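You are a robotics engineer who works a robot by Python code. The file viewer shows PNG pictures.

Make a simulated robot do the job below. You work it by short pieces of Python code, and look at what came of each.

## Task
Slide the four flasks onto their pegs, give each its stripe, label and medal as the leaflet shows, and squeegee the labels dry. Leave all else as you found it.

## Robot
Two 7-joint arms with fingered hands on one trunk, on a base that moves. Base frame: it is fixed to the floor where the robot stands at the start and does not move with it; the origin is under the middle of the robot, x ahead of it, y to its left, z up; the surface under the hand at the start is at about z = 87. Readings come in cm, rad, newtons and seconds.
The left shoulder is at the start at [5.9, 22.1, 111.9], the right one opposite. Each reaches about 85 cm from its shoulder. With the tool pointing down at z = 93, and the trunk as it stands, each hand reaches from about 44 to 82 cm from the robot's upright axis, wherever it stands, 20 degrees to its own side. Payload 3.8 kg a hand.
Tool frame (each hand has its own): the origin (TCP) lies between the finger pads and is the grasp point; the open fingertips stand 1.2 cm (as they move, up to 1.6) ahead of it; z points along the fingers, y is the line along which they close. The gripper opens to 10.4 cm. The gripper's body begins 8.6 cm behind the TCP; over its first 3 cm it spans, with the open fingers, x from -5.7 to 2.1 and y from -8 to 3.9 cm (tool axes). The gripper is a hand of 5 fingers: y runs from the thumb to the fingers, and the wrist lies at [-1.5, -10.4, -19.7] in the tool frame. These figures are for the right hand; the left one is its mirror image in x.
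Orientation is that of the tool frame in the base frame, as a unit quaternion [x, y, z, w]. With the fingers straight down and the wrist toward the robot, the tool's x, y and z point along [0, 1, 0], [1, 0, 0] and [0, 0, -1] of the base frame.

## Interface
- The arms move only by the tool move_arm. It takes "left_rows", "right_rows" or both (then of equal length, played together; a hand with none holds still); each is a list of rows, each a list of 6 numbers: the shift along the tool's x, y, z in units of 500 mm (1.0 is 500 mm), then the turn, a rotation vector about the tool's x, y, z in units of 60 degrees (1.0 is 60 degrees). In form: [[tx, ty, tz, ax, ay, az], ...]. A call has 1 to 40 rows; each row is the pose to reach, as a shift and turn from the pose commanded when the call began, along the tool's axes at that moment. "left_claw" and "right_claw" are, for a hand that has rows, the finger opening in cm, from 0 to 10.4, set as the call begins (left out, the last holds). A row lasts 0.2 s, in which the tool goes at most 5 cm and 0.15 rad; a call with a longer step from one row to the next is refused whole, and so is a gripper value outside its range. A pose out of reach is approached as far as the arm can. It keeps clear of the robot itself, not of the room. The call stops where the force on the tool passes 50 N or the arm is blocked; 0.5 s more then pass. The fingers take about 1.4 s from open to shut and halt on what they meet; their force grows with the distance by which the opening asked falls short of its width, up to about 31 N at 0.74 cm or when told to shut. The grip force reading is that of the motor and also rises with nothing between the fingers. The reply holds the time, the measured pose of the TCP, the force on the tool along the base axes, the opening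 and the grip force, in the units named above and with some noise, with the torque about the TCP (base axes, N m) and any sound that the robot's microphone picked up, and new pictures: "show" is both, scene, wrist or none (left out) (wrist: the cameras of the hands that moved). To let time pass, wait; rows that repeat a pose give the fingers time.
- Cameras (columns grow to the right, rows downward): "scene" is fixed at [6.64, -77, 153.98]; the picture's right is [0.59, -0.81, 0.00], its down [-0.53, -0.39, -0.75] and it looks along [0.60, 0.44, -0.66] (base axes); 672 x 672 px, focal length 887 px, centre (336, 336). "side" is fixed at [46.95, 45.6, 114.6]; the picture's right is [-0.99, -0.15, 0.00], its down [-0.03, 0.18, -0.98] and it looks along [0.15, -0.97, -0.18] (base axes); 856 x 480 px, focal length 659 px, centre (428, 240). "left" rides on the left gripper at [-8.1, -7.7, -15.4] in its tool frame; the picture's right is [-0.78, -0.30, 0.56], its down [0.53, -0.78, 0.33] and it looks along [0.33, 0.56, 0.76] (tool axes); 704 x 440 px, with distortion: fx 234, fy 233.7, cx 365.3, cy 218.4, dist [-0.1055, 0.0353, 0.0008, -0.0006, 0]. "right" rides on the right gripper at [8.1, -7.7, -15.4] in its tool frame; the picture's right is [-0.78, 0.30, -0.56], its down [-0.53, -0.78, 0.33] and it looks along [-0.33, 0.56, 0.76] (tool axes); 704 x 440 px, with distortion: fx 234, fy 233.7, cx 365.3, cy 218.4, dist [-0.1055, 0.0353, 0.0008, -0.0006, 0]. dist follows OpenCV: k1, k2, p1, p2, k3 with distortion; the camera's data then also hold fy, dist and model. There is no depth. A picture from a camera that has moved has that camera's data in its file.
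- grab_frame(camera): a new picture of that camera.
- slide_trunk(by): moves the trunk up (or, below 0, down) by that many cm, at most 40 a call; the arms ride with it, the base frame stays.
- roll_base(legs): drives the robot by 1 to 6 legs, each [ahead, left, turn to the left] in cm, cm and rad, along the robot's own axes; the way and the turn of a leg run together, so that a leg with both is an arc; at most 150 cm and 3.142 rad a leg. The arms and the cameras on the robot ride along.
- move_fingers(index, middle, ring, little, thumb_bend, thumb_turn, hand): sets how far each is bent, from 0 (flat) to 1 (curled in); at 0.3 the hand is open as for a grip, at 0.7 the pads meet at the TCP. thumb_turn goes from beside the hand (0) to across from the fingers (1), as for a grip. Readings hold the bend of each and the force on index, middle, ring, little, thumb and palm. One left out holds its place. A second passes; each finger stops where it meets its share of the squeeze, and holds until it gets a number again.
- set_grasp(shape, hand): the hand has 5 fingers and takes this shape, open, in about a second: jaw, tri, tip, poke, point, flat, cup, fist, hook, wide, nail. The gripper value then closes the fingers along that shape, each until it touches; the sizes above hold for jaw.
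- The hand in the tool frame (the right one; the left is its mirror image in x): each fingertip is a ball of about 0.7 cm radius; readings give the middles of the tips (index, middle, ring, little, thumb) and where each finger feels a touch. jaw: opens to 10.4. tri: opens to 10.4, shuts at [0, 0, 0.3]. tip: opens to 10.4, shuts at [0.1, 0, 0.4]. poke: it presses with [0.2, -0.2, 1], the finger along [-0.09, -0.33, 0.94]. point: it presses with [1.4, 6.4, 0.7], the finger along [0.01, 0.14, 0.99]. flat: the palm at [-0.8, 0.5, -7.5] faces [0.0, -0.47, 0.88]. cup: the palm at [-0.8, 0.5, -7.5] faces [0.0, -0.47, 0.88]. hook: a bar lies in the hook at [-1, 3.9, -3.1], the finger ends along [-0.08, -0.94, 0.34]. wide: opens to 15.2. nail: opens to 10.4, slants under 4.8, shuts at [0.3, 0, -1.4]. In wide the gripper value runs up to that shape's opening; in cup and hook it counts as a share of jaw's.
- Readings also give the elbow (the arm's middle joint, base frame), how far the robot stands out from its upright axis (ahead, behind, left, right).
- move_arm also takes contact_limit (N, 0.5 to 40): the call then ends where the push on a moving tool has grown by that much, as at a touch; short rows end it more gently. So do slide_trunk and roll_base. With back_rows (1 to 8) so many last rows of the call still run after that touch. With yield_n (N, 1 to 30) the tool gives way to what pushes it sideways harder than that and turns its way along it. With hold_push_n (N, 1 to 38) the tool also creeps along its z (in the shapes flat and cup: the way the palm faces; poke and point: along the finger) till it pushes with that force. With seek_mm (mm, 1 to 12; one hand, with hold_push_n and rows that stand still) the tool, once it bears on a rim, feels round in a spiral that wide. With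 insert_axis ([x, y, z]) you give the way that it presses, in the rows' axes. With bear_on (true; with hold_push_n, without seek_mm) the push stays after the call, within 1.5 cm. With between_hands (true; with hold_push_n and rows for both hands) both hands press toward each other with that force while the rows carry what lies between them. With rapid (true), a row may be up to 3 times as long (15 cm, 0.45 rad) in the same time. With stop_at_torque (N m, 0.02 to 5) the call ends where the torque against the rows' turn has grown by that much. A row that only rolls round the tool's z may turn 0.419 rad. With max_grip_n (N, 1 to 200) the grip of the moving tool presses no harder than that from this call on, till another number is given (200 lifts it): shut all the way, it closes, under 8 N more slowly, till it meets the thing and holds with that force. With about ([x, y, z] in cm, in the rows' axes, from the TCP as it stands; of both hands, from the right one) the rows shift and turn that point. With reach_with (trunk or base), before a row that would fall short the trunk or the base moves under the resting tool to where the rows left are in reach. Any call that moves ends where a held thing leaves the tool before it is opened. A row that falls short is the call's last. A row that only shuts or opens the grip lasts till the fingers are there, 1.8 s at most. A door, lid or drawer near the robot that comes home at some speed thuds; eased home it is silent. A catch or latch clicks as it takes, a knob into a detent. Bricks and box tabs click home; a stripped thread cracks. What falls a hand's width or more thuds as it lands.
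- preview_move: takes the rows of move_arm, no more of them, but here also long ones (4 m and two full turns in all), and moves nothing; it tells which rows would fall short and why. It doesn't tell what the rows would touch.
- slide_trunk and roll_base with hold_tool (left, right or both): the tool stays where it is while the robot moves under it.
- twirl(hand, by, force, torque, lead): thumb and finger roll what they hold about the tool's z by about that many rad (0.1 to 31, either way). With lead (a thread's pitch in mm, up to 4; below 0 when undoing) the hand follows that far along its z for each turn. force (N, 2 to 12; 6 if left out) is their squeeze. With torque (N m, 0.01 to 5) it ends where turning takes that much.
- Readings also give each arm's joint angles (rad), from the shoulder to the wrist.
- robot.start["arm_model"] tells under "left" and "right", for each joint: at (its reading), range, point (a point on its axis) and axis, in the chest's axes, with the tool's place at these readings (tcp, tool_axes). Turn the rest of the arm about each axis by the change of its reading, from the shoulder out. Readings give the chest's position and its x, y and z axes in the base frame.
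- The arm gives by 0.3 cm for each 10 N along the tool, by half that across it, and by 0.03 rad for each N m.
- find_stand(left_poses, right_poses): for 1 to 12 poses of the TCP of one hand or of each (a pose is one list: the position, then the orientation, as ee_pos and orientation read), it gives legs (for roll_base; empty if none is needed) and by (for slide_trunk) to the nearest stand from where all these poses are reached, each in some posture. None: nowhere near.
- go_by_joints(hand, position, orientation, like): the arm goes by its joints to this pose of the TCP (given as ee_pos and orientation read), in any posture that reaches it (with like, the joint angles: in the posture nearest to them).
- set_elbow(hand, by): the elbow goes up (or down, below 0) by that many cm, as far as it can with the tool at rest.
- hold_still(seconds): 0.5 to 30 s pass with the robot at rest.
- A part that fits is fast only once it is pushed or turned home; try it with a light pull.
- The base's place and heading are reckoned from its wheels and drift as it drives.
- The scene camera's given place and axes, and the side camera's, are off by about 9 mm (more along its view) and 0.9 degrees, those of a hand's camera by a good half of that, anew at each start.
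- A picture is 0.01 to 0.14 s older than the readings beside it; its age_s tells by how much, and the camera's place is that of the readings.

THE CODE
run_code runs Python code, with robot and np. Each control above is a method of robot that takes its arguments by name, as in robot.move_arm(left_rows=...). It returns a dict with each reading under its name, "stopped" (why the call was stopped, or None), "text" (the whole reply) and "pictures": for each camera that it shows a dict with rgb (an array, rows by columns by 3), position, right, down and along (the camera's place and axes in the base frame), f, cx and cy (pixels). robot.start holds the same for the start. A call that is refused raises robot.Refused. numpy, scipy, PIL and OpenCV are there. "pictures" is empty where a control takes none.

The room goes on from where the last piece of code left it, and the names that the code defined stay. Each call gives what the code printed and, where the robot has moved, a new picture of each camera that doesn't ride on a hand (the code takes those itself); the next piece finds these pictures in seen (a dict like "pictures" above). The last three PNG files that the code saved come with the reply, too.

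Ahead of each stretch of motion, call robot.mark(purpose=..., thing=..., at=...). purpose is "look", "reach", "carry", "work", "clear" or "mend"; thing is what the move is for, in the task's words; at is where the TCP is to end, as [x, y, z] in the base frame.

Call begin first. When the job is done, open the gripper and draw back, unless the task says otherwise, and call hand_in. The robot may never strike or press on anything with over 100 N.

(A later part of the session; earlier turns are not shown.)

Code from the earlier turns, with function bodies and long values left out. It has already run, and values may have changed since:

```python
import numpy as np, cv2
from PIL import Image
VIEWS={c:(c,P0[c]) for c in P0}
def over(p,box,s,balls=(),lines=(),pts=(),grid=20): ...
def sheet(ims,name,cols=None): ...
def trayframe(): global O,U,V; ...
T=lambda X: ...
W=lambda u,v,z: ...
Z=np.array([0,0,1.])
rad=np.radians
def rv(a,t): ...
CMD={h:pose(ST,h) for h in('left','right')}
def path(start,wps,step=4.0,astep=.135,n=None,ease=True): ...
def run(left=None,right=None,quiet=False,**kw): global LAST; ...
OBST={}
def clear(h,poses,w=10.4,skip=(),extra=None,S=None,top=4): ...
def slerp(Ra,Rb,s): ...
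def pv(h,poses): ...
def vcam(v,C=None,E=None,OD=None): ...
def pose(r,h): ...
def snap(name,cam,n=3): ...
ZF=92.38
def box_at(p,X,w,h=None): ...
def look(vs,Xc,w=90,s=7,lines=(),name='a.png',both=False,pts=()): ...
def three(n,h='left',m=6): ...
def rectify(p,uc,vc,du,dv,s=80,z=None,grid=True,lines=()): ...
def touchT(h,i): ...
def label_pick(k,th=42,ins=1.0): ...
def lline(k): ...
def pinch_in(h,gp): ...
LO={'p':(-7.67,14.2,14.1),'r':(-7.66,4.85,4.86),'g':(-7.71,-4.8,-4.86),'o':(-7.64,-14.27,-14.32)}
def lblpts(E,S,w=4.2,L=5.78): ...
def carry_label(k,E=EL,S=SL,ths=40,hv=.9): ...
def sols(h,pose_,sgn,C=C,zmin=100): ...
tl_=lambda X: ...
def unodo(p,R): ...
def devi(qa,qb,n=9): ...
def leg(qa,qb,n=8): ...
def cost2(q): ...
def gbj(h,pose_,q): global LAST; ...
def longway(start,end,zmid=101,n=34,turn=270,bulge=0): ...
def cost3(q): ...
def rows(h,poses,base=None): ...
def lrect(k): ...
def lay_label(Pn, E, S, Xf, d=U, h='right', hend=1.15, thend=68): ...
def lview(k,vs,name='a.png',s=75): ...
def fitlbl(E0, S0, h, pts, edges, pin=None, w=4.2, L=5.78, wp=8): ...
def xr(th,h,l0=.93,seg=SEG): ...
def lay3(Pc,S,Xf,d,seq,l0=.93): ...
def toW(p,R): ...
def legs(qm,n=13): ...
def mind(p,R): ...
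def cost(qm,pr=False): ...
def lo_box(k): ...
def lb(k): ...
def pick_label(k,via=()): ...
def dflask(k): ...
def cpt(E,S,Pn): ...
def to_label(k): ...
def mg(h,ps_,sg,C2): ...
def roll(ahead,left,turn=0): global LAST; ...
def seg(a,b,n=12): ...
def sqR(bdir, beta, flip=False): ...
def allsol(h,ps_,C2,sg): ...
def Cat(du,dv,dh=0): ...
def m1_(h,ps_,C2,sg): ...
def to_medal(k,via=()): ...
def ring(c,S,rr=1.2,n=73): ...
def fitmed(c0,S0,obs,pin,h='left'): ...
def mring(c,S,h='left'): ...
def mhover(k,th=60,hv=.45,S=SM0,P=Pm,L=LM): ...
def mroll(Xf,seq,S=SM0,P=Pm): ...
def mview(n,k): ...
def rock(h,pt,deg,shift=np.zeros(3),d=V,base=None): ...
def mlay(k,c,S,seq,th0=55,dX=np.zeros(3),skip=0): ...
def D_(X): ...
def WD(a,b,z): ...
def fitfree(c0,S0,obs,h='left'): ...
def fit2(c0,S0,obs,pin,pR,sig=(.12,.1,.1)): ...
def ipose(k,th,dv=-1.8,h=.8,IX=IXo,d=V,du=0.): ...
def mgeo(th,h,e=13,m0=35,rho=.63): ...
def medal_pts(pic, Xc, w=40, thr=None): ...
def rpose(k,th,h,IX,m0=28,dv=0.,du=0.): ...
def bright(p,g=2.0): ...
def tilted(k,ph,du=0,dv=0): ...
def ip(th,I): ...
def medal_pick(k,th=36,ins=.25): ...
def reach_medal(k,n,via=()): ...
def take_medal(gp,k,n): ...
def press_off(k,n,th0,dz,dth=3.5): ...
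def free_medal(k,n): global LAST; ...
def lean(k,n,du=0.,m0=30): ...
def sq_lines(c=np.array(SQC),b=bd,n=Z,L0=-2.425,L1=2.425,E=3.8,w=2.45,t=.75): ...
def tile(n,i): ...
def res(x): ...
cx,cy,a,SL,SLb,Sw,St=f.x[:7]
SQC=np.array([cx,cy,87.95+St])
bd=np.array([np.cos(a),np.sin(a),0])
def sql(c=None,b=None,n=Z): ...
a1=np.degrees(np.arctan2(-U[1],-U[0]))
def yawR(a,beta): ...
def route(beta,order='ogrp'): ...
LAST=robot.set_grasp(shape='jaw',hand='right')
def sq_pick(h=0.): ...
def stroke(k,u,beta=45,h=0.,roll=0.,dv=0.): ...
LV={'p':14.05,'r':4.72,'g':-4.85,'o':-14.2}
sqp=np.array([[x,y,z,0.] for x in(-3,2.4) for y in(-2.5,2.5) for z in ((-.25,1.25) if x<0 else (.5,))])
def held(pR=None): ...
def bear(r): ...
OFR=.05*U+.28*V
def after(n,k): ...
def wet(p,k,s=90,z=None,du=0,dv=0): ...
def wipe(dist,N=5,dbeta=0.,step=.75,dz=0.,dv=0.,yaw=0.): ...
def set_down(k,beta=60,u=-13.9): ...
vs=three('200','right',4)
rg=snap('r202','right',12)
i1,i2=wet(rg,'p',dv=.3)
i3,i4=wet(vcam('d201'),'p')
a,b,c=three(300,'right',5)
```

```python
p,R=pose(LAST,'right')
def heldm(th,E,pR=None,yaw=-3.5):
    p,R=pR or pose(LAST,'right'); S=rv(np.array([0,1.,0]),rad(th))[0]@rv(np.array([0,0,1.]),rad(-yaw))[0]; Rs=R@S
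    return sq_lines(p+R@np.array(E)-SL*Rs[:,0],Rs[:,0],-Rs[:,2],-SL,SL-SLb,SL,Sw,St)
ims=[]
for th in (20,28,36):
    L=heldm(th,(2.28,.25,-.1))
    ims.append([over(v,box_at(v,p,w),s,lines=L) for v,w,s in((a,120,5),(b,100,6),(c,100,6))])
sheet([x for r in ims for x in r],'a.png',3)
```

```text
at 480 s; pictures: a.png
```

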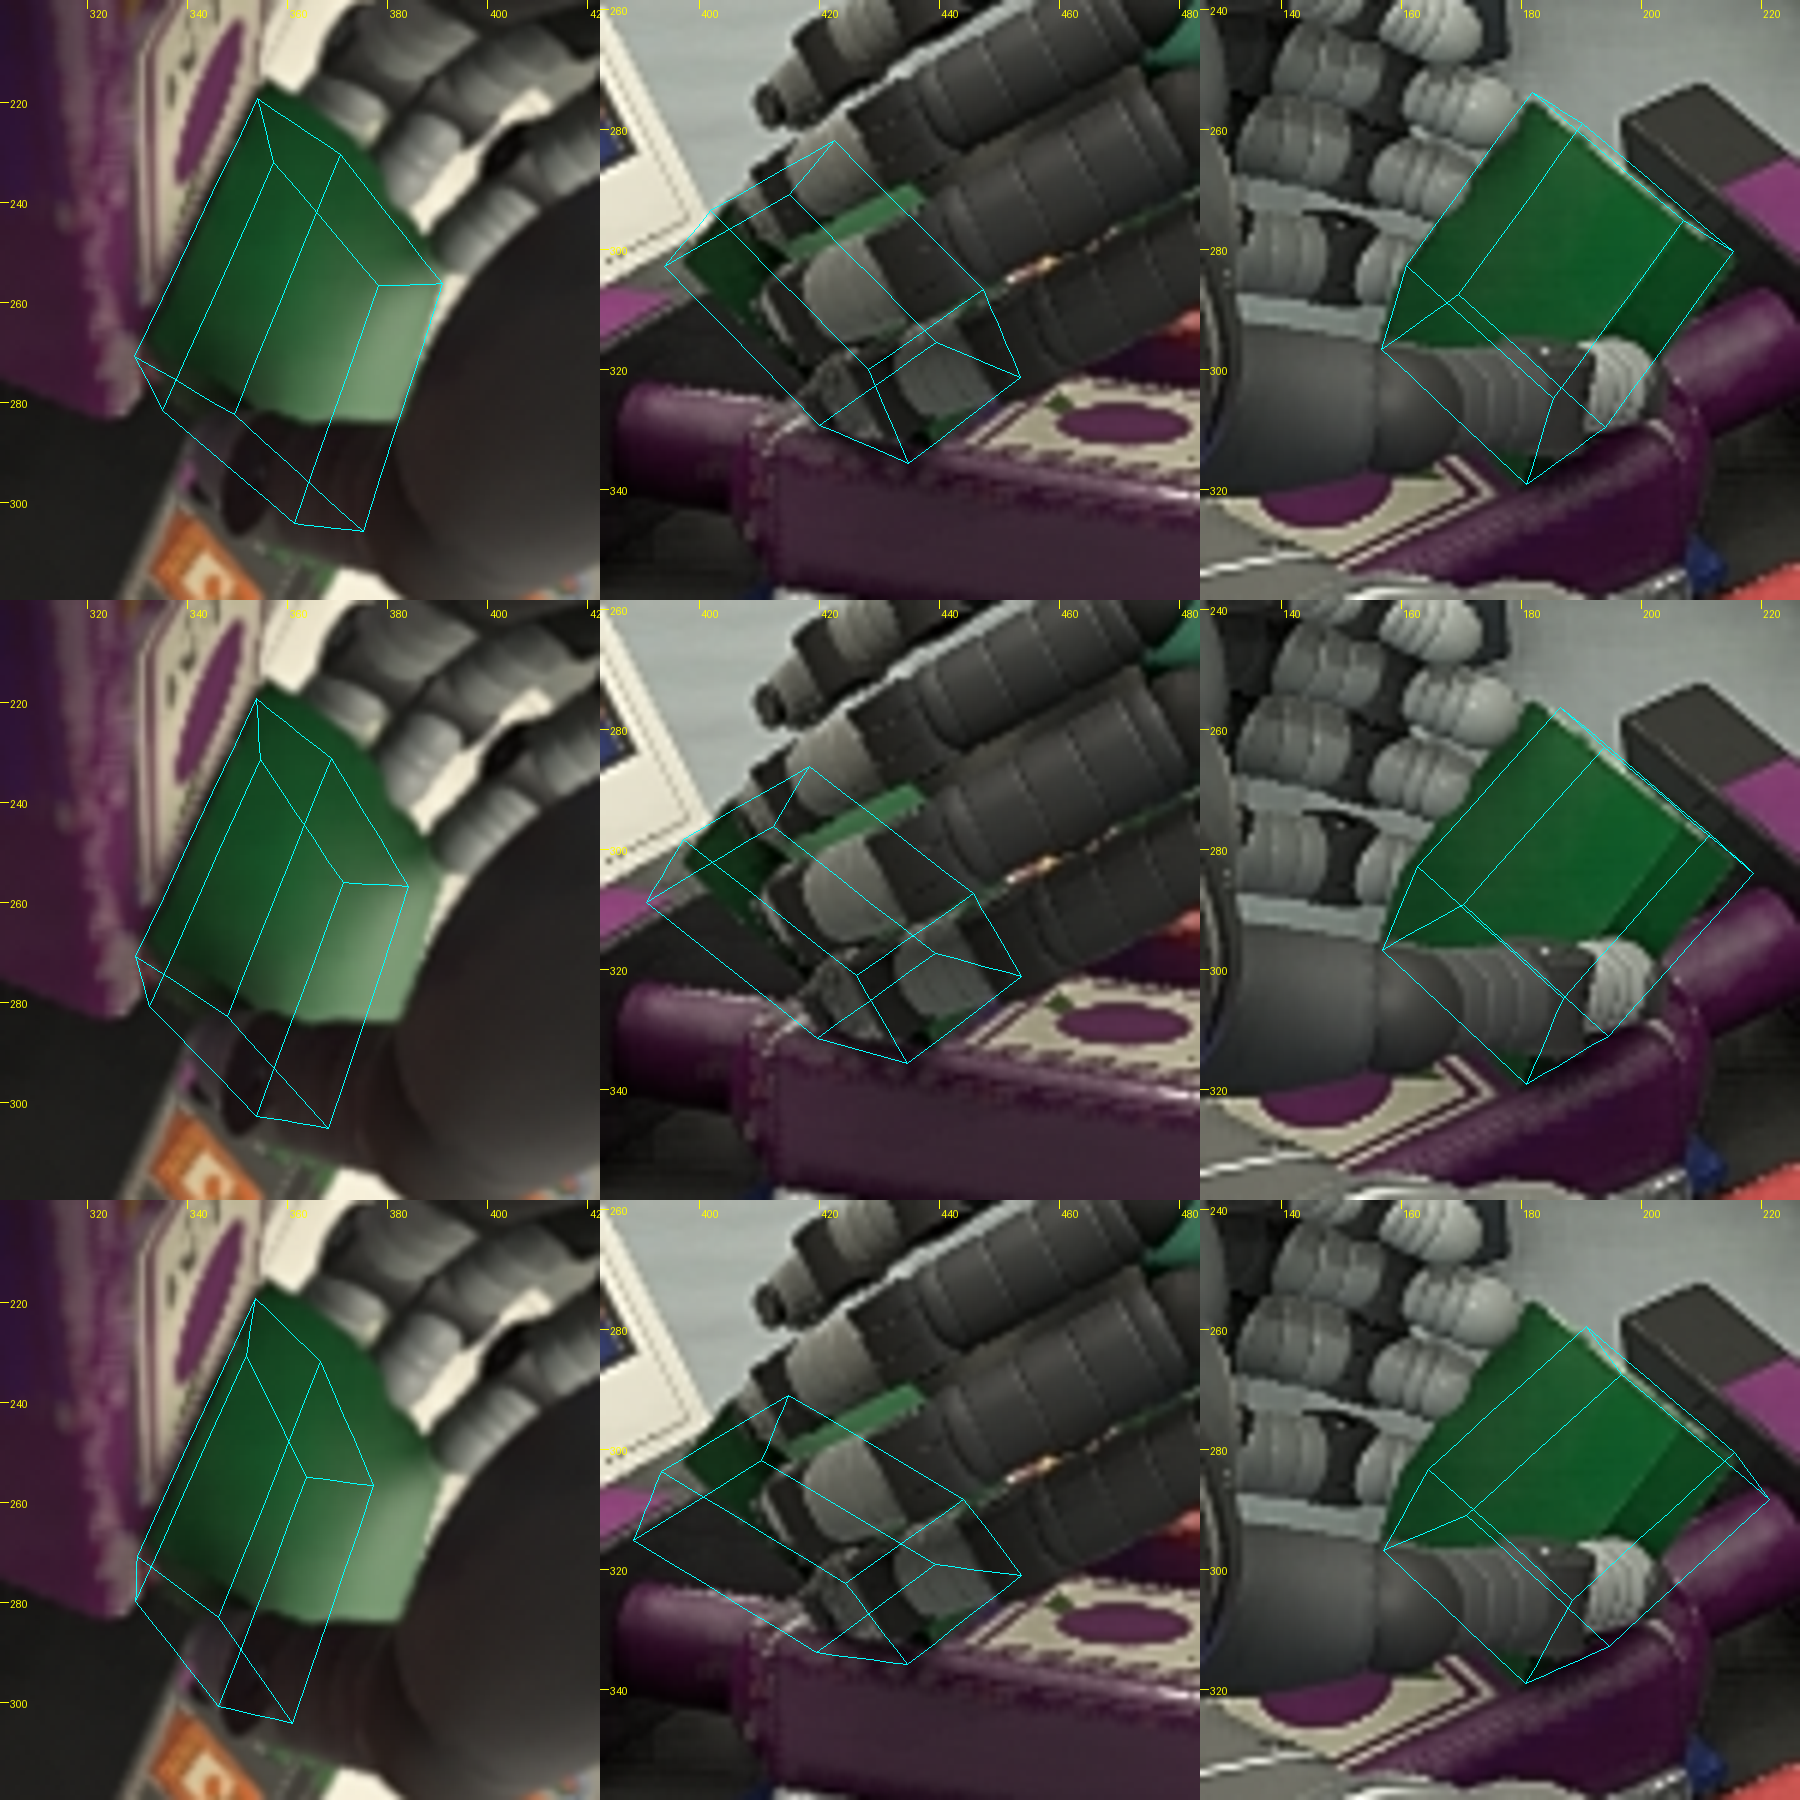

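```python
EG=np.array([2.28,.25,-.1]); SG=rv(np.array([0,1.,0]),rad(20))[0]@rv(np.array([0,0,1.]),rad(3.5))[0]
sqp2=np.array([list(EG+SG@np.array([x,y,z]))+[0] for x,z in((0,0),(-1.57,.73),(-1.57,-.73),(-5.44,.73),(-5.44,-.73)) for y in(-2.48,2.48)])
def sq_lay(h=0.,b=-2.):
    R=sqR(bd,b)@SG.T; cen=EG-SL*SG[:,0]; return (SQC+OFR+h*Z-R@cen,R)
p0,R0=CMD['right']; pf,Rf=sq_lay(0); print(T(pf),np.degrees(np.arctan2(Rf[1,0],Rf[0,0])))
wps=[(p0+1.2*Z+.1*U,R0),(W(-6.2,11,97.8),yawR(a1-4,54)),(W(-6.0,-2,99.2),yawR(a1-42,38)),(W(-3,-17,98.5),yawR(a1-100,24)),(W(1.0,-27.5,95.5),slerp(yawR(a1-100,24),Rf,.85)),sq_lay(3.2)]
ps=[(p0+.5*Z+.04*U,R0)]; ps+=path(ps[-1],wps,step=4.0,astep=.135)
print(len(ps),pv('right',ps)); clear('right',ps,w=5,skip=('squeegee',),extra=sqp2,top=6); clear('right',ps[3:],w=5,skip=('squeegee',),extra=sqp2,top=6)
clear('right',[sq_lay(0)],w=5,skip=('squeegee',),top=3)
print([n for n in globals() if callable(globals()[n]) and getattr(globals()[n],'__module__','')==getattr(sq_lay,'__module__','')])
```

```text
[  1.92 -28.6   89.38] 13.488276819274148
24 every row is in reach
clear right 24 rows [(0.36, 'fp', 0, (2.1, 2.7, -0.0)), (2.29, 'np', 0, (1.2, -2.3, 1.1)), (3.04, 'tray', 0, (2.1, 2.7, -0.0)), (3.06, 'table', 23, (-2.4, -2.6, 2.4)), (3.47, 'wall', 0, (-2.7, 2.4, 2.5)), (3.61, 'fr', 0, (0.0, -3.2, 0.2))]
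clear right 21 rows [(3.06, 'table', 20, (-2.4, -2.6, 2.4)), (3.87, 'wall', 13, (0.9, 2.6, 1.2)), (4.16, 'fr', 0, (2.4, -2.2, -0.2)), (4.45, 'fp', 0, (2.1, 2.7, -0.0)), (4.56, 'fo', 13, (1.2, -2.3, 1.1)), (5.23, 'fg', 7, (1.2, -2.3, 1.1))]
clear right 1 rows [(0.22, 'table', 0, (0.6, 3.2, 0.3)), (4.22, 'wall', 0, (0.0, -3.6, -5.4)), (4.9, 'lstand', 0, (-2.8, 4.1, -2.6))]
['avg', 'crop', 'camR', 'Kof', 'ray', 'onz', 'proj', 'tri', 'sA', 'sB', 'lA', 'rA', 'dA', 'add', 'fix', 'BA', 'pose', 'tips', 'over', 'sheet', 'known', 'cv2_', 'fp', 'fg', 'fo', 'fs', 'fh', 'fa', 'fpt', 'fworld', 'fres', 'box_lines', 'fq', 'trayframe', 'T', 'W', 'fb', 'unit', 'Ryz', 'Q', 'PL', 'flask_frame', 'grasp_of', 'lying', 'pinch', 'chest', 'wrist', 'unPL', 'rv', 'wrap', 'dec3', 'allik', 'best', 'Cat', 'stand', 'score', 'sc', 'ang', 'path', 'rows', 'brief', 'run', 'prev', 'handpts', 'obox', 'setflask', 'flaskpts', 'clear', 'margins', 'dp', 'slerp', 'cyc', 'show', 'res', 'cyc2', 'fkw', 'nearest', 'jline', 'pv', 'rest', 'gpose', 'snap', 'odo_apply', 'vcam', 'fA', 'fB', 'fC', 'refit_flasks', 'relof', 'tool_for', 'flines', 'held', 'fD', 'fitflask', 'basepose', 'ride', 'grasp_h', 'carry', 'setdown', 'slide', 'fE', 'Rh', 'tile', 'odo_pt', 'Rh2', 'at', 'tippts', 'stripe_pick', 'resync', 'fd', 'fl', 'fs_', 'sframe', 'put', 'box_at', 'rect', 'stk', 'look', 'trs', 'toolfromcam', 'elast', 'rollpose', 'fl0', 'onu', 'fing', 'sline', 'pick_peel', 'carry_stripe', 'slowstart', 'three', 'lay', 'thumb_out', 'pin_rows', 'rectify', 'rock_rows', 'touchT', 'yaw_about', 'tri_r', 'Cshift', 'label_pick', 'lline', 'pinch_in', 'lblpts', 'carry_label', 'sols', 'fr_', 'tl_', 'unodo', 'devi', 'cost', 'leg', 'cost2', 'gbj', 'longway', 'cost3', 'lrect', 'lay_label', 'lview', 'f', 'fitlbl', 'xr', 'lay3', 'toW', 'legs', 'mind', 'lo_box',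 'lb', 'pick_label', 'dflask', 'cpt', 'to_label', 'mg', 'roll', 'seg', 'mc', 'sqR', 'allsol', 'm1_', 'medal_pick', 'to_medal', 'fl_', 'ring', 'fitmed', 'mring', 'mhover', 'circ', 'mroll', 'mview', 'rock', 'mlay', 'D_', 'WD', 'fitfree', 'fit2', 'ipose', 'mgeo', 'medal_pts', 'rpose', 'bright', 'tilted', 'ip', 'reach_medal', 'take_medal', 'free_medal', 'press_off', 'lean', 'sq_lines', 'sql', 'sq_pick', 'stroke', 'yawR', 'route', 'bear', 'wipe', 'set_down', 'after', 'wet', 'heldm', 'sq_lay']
at 480 s; pictures: scene, side
```

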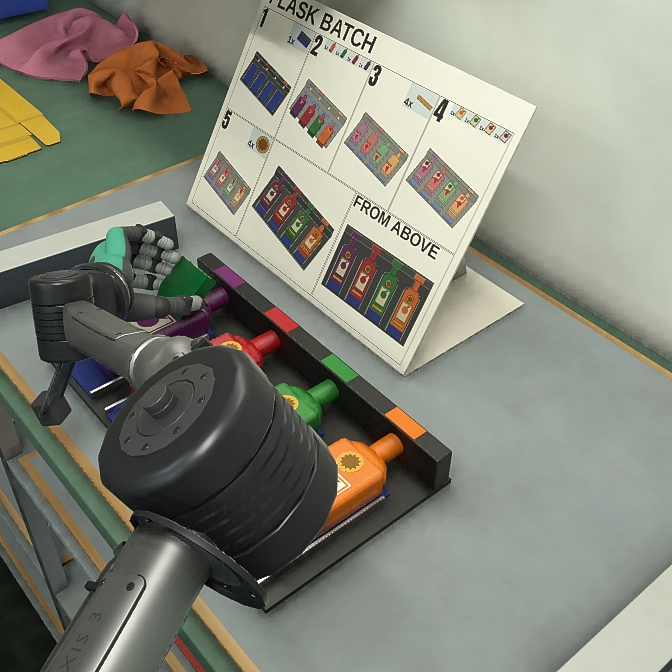

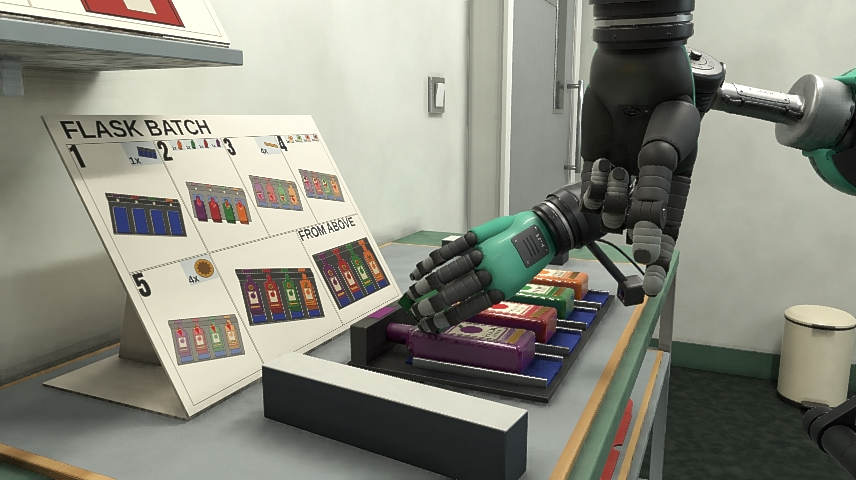

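```python
ks=[k for k in VIEWS if VIEWS[k][0]=='scene'][-12:]; print(ks)
sheet([Image.fromarray(VIEWS[k][1]['rgb']).resize((448,448)) for k in ks],'a.png',4)
```

```text
['s188', 's190', 's191', 's192', 's193', 's194', 's195', 's197', 's198', 's200', 's201', 's300']
at 480 s; pictures: a.png
```

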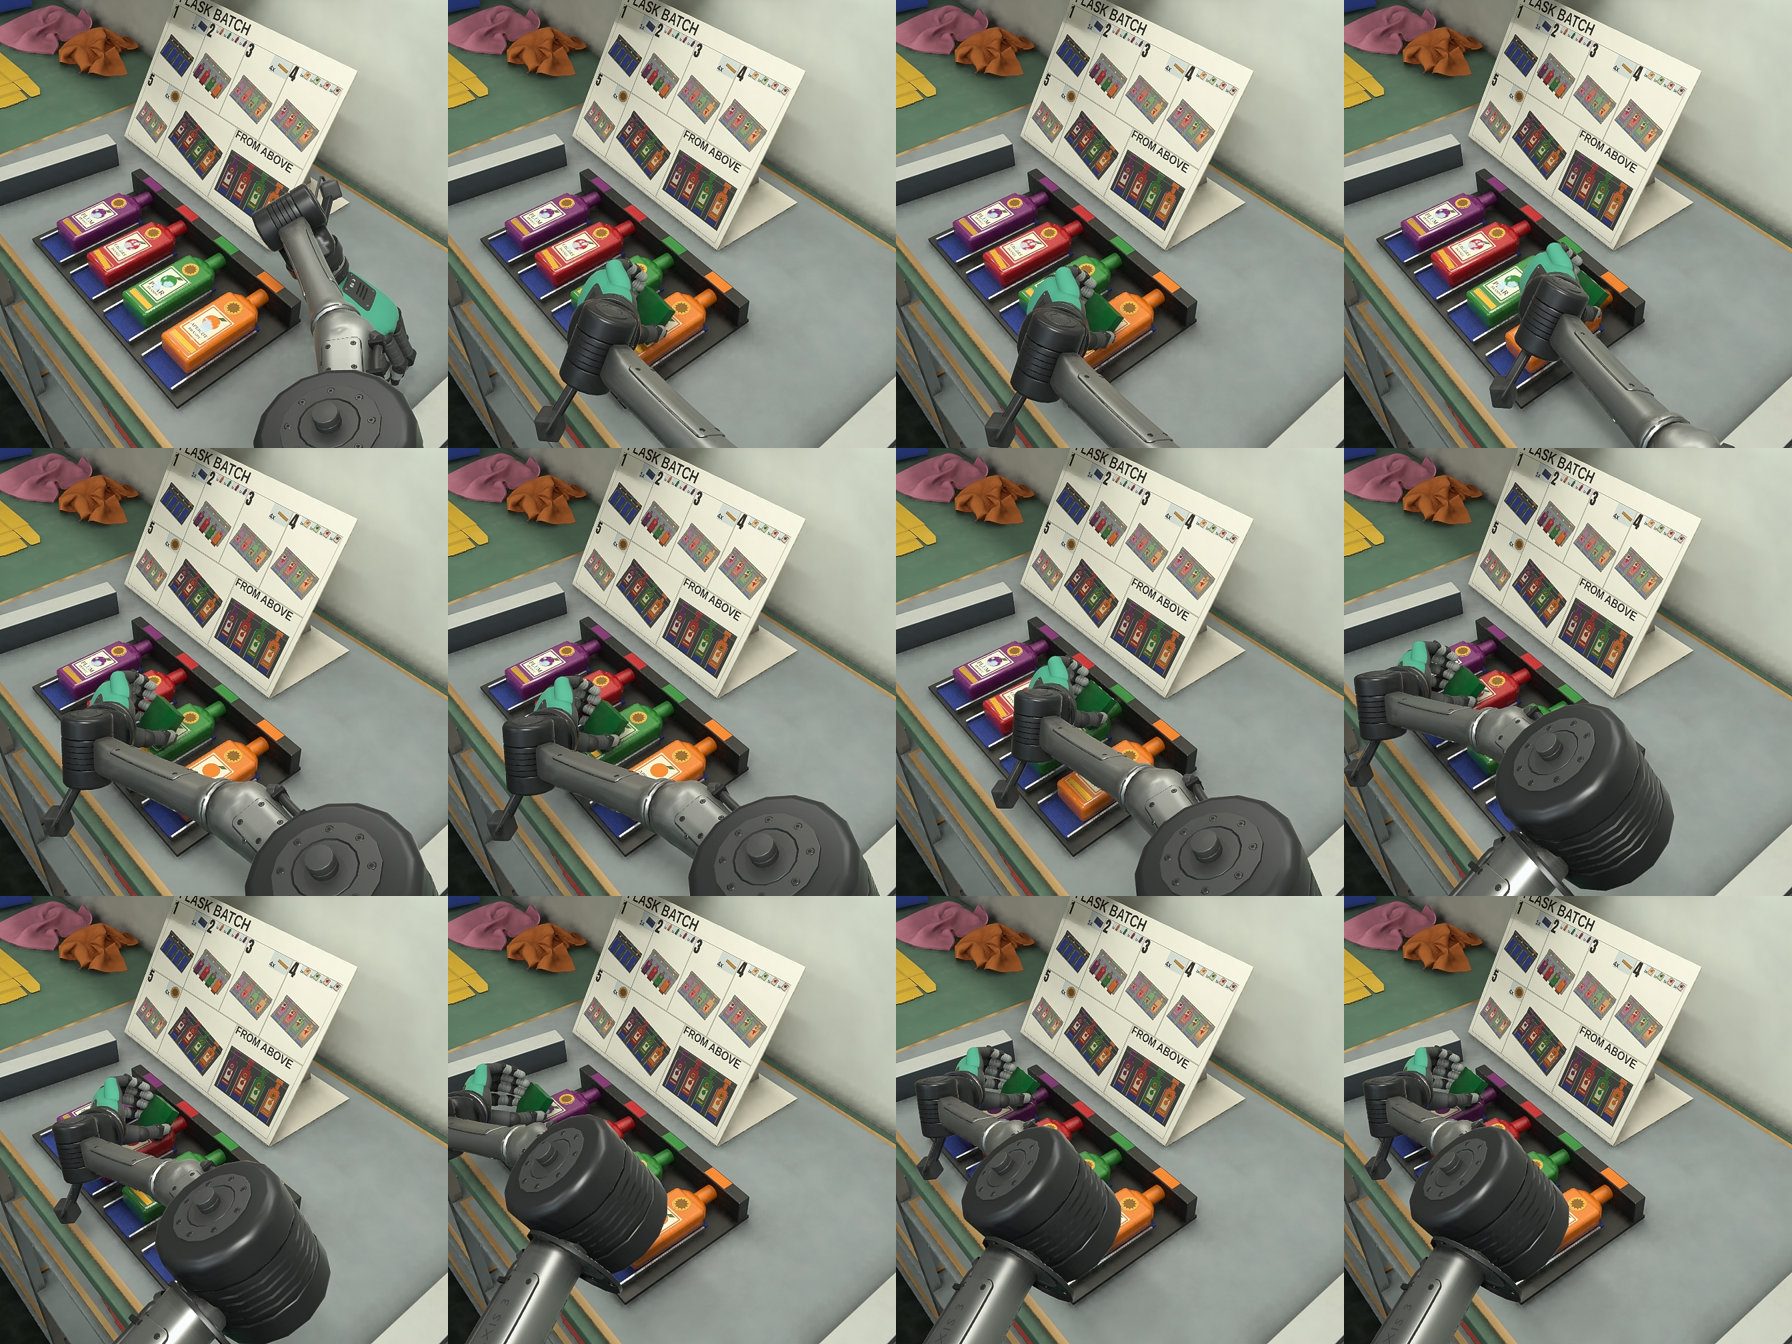

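```python
clear('right',ps,w=5,skip=tuple(k for k in OBST if k not in('leaflet','lstand','disp')),extra=sqp2)
robot.mark(purpose='carry',thing='squeegee',at=list(np.round(ps[-1][0],1)))
r=run(right=ps); print(r['right_fingertips'],r['right_touch'],r['right_grip_width'])
a,b,s=three(301,'right',8)
sheet([rectify(s,-10.5,LO[k][1],13,6.5,70,z=ZF+.05) for k in 'prgo'],'a.png')
Image.fromarray(a['rgb']).resize((1408,880),Image.LANCZOS).save('b.png')
```

```text
clear right 24 rows [(5.68, 'lstand', 23, (-2.8, 3.2, 0.0)), (9.49, 'leaflet', 23, (8.1, -7.7, -15.4)), (10.54, 'disp', 0, (0.6, 4.1, -2.3))]
right T [  1.83 -28.79  92.7 ] dcmd [-0.13 -0.16  0.12] ang 0.7 F [-0.4, -0.1, -0.3] Tq [0.0, -0.01, 0.01] w 3.72 g 30.7 ff [18.0, 10.2, 5.5, 0.0, 30.8, 0.0] q [ 1.95  0.46 -1.99  1.05 -1.78  1.87 -1.36]
clock 485.3 stopped None []
[[0.75, 2.84, 0.43], [-1.0, 2.9, 0.38], [-2.64, 2.38, 0.12], [-4.23, 2.43, -1.22], [0.12, -2.95, 0.39]] [[0.65, 2.44, 0.34], [-1.02, 2.44, 0.36], [-2.62, 2.35, 0.72], None, [-0.01, -2.55, 0.31]] 3.72
at 485 s; pictures: scene, side, a.png, b.png
```

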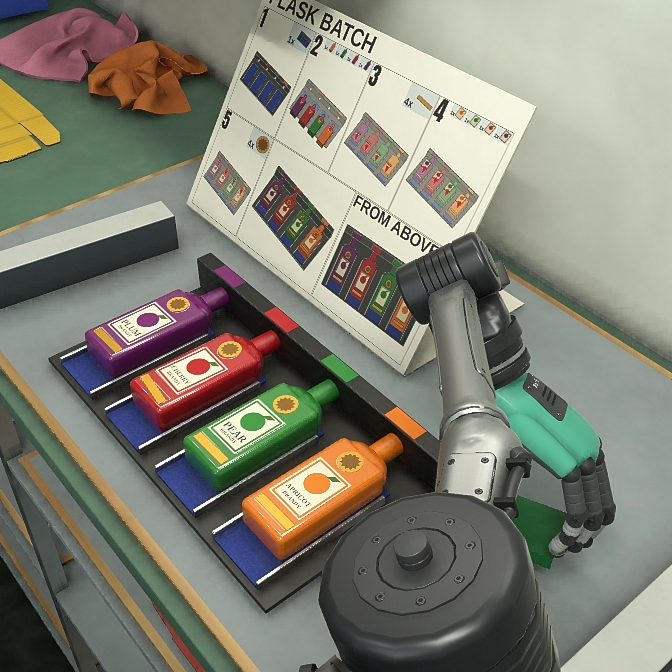

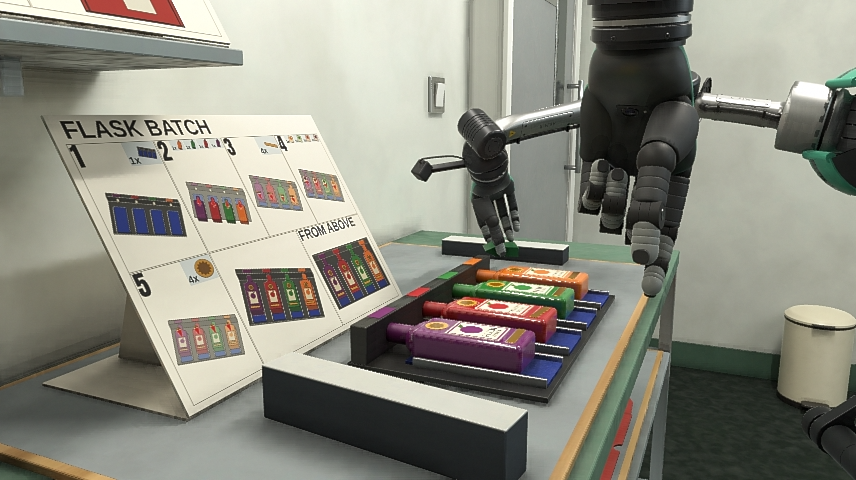

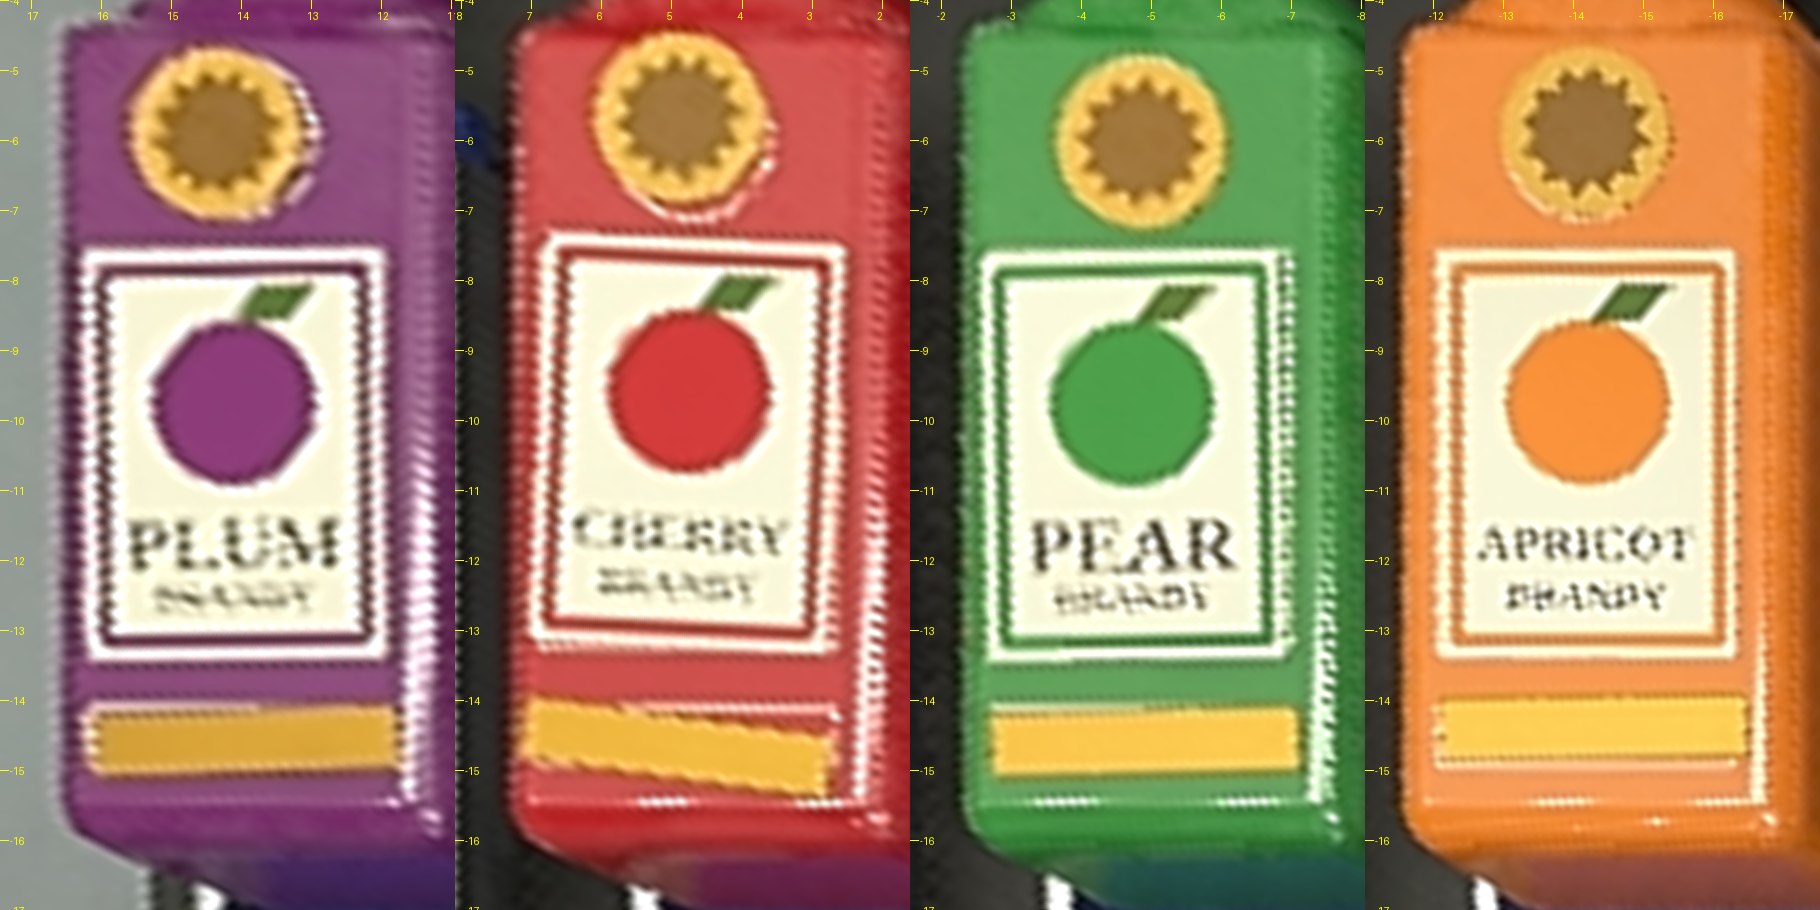

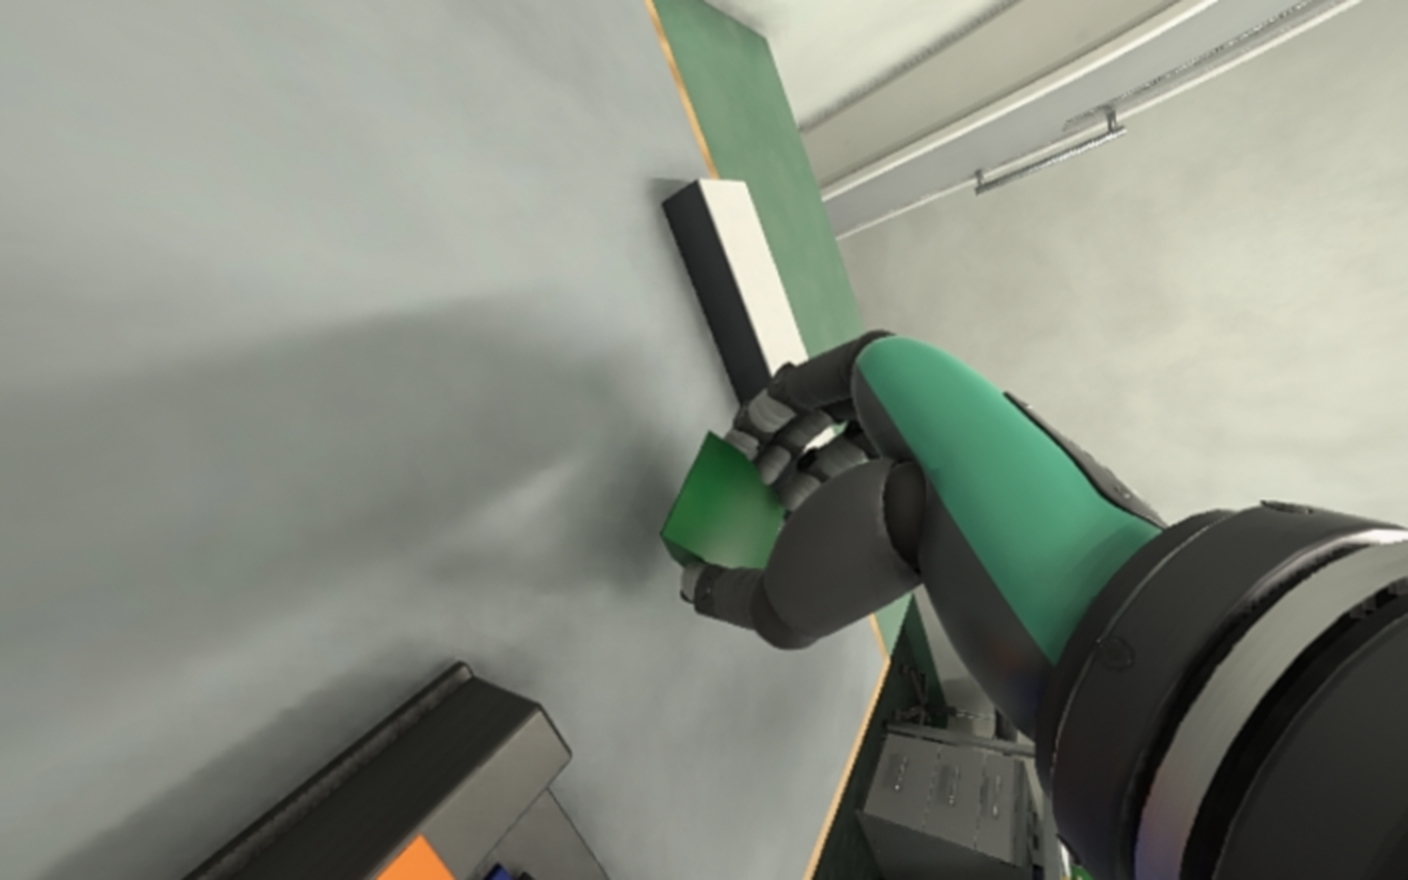

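```python
s=snap('s302','scene',20); s0=vcam('s188')
ims=[];im2=[]
for p_ in (s0,s):
    for k in 'prgo':
        ims.append(rectify(p_,-10.5,LO[k][1],7,5.5,84,z=ZF+.05))
sheet(ims,'a.png',4)
def bl(im):
    a_=np.array(im).astype(float); return Image.fromarray(np.clip(128+3*(a_[...,2]-a_[...,1]+25),0,255).astype(np.uint8)).convert('RGB')
sheet([bl(i) for i in ims],'b.png',4)
sheet([rectify(s,-14.5,LO[k][1],3,6,150,z=ZF+.03) for k in 'prgo'],'c.png',2)
```

```text
at 485 s; pictures: a.png, b.png, c.png
```

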